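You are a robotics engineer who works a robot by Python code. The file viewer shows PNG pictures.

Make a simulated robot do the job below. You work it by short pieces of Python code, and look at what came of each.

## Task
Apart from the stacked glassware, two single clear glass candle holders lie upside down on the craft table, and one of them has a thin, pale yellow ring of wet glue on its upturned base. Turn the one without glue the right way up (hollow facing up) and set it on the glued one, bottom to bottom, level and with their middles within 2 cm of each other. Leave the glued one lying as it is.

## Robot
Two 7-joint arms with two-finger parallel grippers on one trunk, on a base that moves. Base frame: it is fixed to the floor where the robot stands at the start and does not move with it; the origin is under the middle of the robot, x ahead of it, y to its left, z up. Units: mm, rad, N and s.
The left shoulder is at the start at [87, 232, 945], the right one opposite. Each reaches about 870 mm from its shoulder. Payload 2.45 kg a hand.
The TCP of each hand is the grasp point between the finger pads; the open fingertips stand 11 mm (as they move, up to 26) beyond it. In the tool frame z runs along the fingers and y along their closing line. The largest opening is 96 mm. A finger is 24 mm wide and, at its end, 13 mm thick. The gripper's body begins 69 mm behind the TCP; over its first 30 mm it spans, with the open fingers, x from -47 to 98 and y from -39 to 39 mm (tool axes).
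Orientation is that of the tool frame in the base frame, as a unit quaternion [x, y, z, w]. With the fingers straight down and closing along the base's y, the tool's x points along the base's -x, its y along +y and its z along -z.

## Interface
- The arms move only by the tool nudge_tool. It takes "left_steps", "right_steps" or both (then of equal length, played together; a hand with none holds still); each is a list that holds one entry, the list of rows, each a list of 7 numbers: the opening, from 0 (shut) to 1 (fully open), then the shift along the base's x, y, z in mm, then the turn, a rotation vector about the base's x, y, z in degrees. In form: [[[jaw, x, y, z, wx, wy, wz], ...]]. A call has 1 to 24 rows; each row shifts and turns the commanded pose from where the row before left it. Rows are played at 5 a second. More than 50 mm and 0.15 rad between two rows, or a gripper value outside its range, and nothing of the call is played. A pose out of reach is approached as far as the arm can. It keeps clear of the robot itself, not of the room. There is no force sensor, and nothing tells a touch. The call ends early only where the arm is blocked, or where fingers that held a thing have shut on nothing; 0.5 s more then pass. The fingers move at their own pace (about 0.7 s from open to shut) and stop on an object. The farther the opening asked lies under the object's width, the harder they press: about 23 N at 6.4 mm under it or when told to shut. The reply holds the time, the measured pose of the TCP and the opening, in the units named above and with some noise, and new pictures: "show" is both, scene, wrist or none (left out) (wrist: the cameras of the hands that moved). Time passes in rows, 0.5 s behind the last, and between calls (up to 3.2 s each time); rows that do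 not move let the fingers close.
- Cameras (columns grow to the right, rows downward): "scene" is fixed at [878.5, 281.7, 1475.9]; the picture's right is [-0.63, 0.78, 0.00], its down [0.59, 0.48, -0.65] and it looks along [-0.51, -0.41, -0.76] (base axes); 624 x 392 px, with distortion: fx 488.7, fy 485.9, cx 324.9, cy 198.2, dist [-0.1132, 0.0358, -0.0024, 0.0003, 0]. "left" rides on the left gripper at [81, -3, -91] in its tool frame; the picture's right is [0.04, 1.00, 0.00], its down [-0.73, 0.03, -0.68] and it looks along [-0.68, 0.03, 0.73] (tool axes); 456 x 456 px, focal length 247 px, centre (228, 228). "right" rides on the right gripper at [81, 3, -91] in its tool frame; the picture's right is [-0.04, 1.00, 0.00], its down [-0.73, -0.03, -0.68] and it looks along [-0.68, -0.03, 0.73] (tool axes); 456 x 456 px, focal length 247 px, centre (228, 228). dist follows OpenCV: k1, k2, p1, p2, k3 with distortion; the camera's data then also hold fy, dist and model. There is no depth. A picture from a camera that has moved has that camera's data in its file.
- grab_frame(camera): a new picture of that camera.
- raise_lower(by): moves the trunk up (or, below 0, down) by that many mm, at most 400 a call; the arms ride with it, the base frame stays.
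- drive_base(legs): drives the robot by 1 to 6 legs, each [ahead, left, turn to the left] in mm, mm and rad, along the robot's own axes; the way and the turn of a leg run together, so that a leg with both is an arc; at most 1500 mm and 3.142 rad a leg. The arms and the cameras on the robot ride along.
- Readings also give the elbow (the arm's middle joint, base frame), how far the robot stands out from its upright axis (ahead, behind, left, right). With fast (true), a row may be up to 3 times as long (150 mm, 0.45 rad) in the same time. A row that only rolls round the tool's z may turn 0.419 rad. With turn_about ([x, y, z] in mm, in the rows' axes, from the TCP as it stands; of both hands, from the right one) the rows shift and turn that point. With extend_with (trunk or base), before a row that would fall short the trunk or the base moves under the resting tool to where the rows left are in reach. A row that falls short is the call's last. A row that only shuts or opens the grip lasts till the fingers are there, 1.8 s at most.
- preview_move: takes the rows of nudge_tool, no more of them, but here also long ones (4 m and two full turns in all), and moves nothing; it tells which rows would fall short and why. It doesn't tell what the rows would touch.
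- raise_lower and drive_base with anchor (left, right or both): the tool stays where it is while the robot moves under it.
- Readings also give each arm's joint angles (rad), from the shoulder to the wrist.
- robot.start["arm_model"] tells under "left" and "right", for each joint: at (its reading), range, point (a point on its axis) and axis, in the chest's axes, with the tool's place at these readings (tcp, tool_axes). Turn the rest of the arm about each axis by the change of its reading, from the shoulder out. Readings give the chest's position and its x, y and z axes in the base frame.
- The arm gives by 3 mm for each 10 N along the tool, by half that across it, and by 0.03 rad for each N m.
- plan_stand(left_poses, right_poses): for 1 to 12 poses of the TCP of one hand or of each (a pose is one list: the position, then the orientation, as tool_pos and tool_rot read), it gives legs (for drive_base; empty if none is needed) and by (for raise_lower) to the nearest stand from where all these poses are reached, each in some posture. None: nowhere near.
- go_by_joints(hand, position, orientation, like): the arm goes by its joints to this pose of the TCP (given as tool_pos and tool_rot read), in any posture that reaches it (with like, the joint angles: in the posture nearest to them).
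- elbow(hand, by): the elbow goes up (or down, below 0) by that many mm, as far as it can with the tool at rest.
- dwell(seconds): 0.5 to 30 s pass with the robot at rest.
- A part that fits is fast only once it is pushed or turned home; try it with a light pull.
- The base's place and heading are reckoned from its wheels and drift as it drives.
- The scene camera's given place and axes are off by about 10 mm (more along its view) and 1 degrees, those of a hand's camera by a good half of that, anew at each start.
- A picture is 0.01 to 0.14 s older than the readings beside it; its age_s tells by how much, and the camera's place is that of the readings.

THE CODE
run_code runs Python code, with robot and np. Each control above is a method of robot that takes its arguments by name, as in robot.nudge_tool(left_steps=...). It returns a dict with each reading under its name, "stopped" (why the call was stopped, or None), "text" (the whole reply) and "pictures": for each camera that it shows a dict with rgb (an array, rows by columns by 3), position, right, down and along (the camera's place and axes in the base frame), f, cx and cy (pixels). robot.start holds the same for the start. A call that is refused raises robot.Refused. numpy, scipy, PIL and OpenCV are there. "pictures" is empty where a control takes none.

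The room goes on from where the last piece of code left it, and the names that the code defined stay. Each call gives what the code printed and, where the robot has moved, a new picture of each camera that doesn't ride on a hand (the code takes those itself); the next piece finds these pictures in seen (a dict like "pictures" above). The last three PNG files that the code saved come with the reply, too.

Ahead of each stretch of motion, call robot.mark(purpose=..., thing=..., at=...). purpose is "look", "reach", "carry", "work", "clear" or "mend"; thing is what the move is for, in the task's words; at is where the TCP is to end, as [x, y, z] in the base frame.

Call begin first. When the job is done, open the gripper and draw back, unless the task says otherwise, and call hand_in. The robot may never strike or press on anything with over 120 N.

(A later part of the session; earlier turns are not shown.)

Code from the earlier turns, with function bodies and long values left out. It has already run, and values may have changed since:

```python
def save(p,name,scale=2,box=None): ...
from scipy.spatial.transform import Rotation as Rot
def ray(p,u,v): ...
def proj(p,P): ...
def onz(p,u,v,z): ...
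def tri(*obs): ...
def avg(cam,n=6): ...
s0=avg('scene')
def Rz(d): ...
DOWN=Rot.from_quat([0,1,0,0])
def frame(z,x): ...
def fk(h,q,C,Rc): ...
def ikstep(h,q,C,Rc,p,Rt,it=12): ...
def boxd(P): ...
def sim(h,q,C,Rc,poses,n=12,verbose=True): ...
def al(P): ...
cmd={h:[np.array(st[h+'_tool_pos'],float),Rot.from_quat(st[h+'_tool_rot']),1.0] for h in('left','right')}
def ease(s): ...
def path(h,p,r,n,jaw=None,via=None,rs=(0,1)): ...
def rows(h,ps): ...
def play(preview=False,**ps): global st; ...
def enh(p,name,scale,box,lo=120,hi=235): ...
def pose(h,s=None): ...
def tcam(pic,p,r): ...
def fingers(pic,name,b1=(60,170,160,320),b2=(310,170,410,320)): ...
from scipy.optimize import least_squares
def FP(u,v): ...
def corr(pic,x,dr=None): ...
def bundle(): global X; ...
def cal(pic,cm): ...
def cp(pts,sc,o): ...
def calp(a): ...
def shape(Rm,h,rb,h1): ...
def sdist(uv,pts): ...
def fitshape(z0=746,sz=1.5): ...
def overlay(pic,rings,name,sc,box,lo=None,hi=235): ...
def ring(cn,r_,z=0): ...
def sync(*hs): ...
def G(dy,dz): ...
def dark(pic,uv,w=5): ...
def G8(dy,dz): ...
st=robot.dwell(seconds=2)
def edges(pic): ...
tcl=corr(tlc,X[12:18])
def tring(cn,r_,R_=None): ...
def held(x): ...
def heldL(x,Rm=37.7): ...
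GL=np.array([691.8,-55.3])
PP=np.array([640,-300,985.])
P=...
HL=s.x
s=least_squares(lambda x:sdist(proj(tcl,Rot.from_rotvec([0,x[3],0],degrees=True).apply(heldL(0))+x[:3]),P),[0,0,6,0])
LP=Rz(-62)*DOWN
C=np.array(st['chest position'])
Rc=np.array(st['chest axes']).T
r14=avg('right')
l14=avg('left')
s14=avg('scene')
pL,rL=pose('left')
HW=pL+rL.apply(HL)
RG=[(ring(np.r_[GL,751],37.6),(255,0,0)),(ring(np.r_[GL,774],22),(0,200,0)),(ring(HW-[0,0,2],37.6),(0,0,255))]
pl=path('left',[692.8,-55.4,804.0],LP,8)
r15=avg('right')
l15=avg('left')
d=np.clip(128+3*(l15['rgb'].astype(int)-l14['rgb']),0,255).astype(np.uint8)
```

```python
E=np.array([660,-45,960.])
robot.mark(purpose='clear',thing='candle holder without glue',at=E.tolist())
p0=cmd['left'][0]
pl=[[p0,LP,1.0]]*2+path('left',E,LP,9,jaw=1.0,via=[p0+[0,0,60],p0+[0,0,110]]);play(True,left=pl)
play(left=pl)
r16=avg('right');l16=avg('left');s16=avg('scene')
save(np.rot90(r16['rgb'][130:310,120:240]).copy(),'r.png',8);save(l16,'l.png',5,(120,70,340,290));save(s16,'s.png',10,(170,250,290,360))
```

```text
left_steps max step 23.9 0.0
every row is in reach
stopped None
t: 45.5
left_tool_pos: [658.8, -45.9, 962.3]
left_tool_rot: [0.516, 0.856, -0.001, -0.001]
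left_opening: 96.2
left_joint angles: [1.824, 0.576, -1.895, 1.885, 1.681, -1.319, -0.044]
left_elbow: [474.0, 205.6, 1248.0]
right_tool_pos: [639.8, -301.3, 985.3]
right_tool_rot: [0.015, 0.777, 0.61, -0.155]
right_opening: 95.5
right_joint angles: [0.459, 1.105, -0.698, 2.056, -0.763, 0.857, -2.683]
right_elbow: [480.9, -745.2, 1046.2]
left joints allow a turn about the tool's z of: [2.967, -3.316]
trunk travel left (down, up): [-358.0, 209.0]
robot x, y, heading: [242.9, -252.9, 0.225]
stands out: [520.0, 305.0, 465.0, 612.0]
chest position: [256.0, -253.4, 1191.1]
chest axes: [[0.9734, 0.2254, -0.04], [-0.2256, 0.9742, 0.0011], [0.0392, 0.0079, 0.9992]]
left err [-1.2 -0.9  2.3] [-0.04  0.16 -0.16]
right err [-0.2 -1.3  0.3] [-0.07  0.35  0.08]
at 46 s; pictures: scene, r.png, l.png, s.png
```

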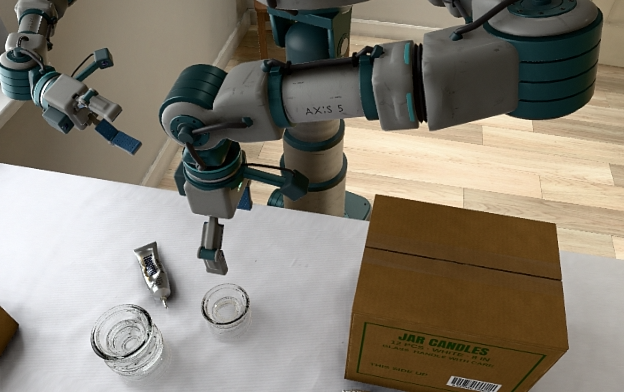

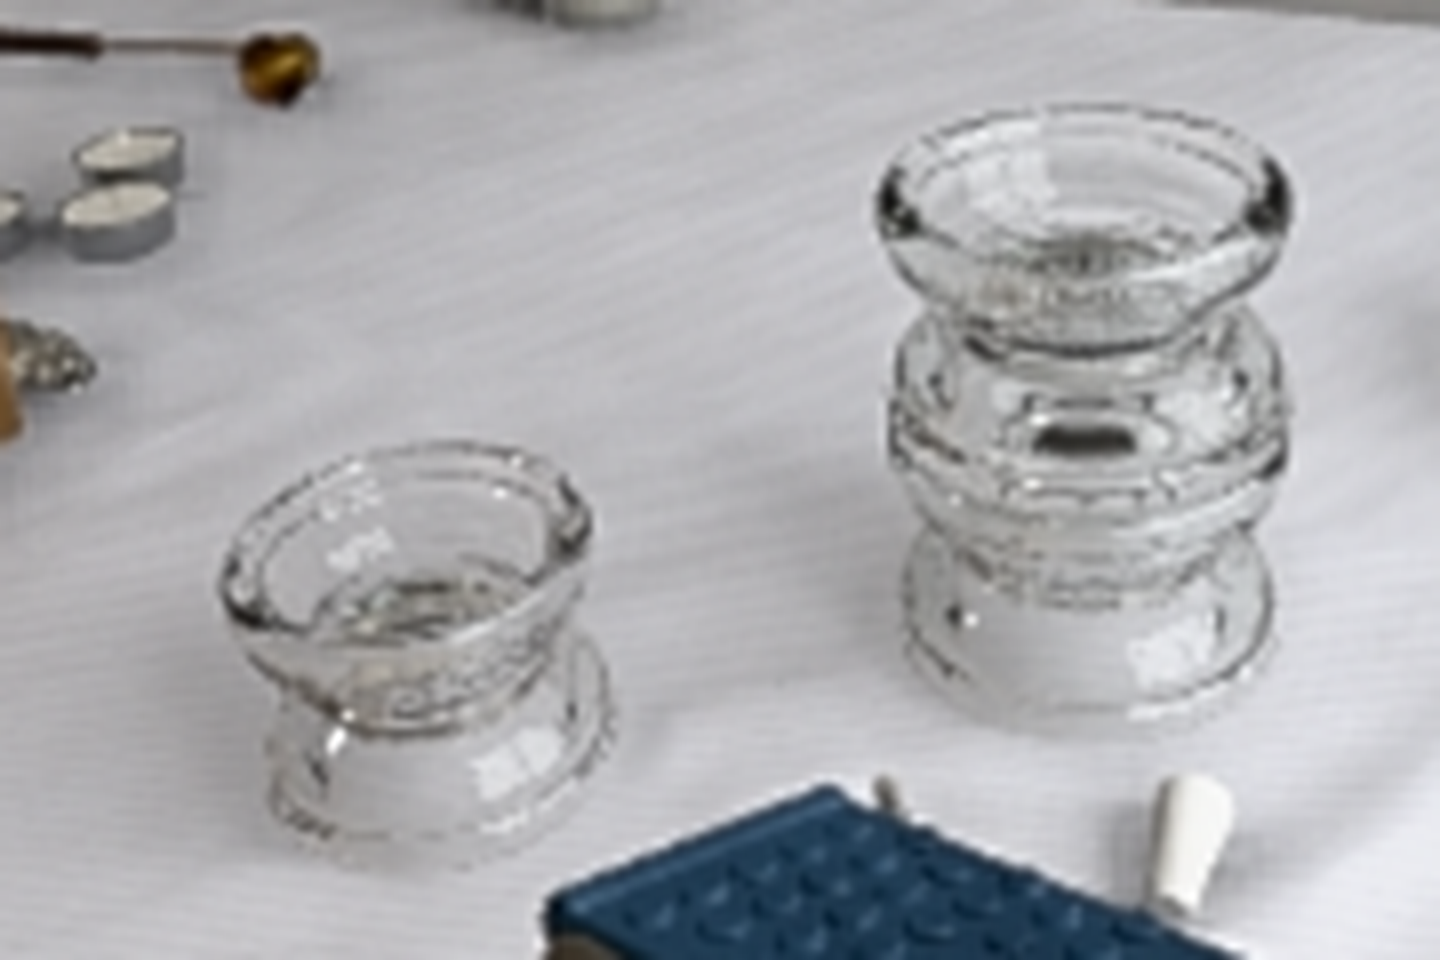

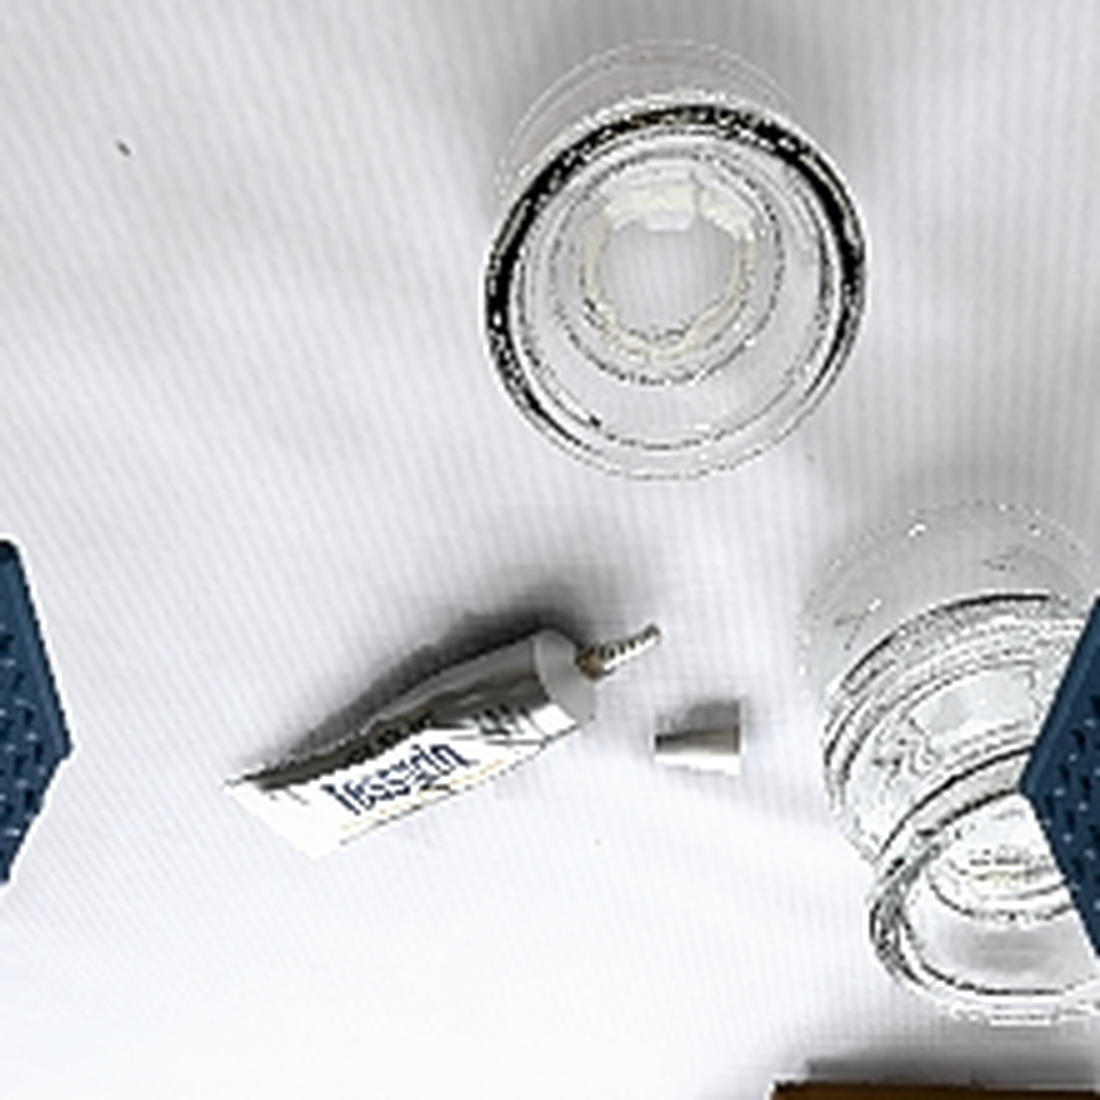

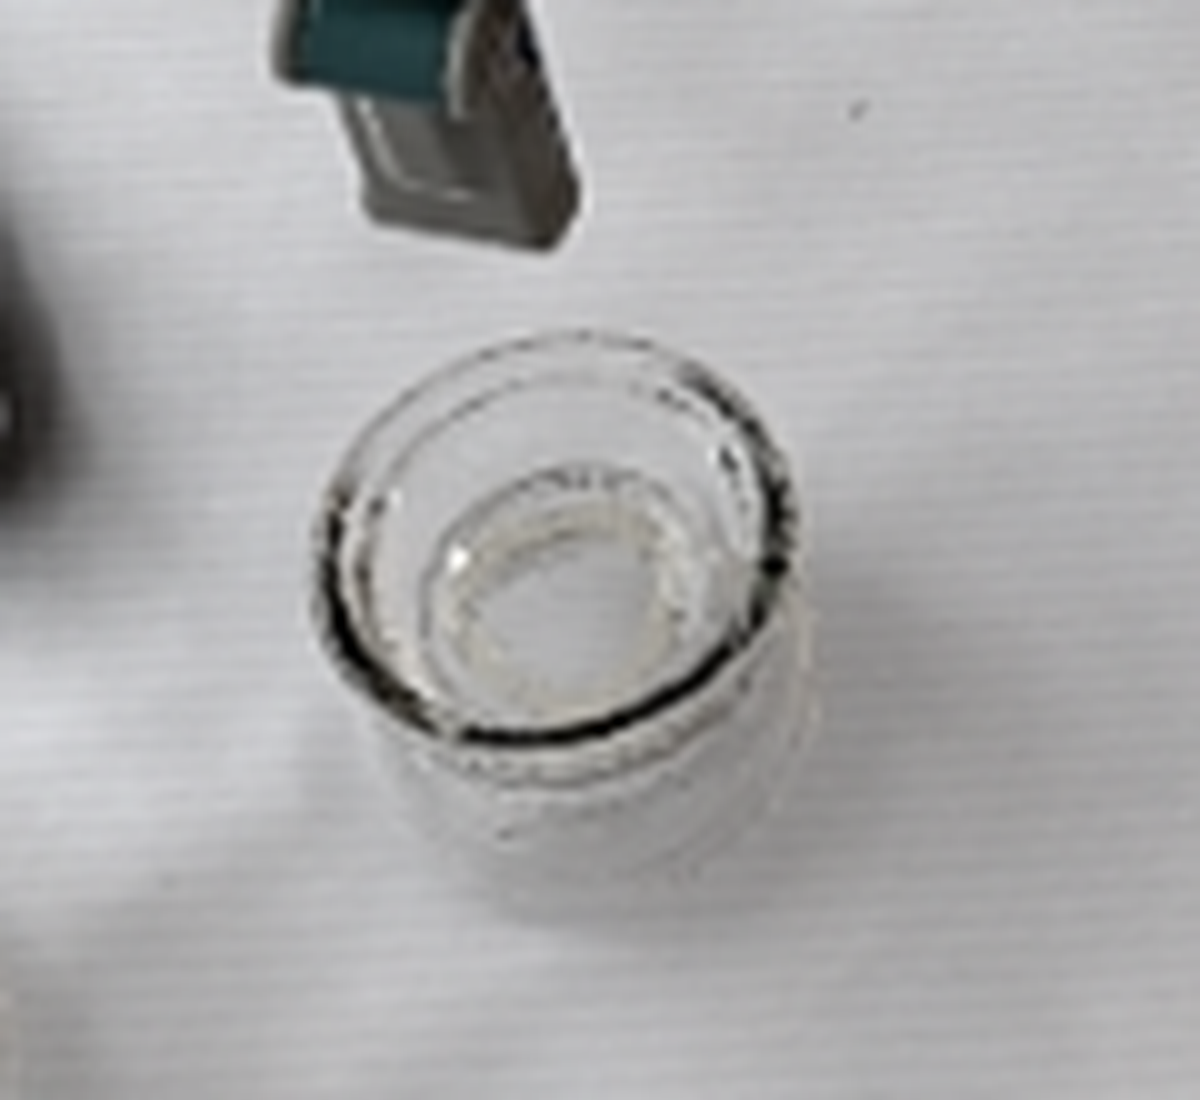

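```python
Pl=cp([(680,90),(560,140),(480,300),(520,420),(660,480),(810,410),(870,270),(820,135)],5,(120,70))
Ps=cp([(580,332),(420,390),(312,570),(370,700),(800,520),(740,390)],10,(170,250))
Pr=np.array([(240-v/8,130+u/8) for u,v in[(450,440),(320,472),(240,540),(220,595),(560,465),(595,520)]])
def rs_(x):
    Pt=tring(x[:3],37.6,Rot.from_rotvec([x[3],x[4],0],degrees=True))
    return np.r_[sdist(proj(cal(l16,'left'),Pt),Pl),sdist(proj(cal(s16,'scene'),Pt),Ps),sdist(proj(cal(r16,'right'),Pt),Pr)]
s=least_squares(rs_,[692,-55,799,0,0]);print('top rim',s.x.round(1),'rms',s.fun.std().round(2),'offset',np.linalg.norm(s.x[:2]-GL).round(1))
save(np.concatenate([s0['rgb'][170:],s16['rgb'][170:]],0),'s.png',2)
```

```text
top rim [690.6 -53.4 802.2   2.1  -0.9] rms 0.85 offset 2.2
at 46 s; pictures: s.png
```

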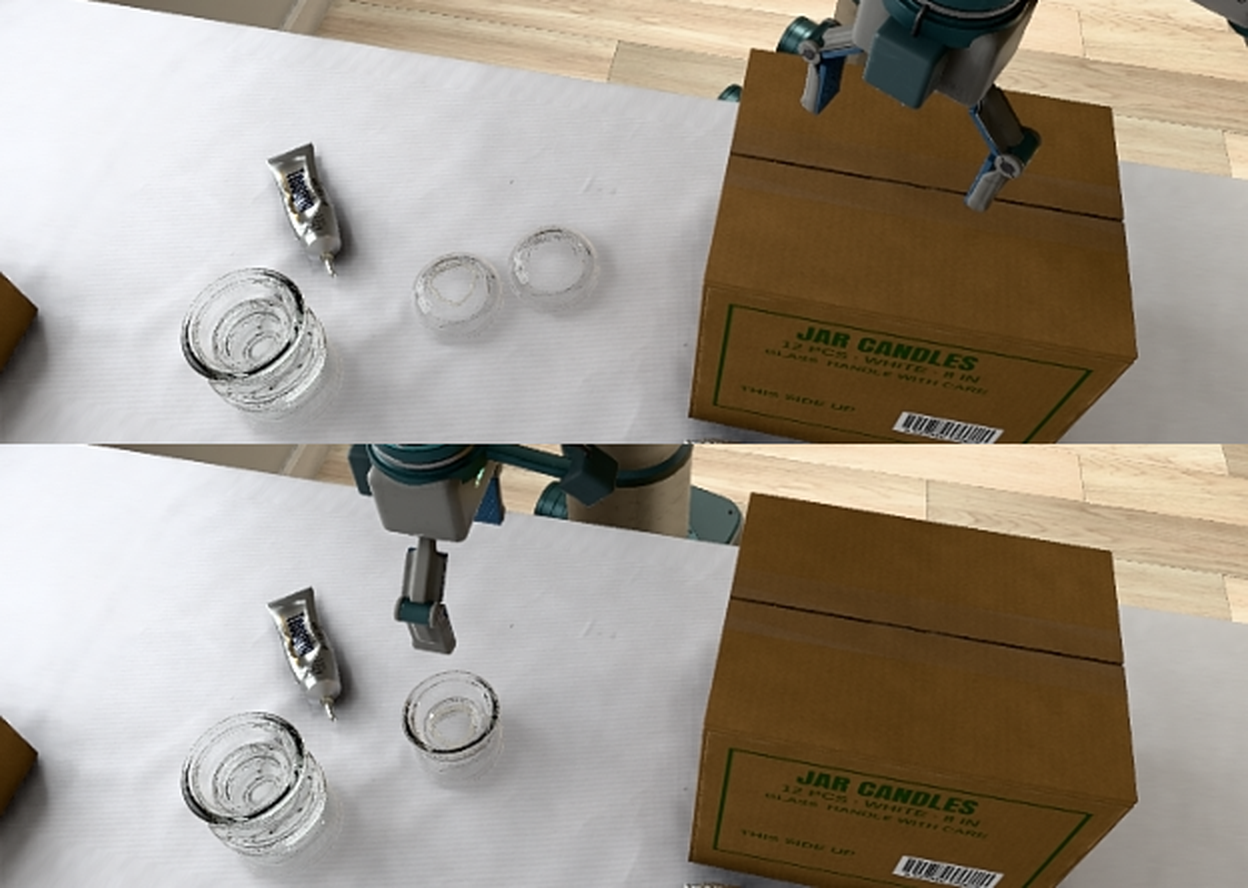

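Request:
hand_in()

```text
Handed in.
```

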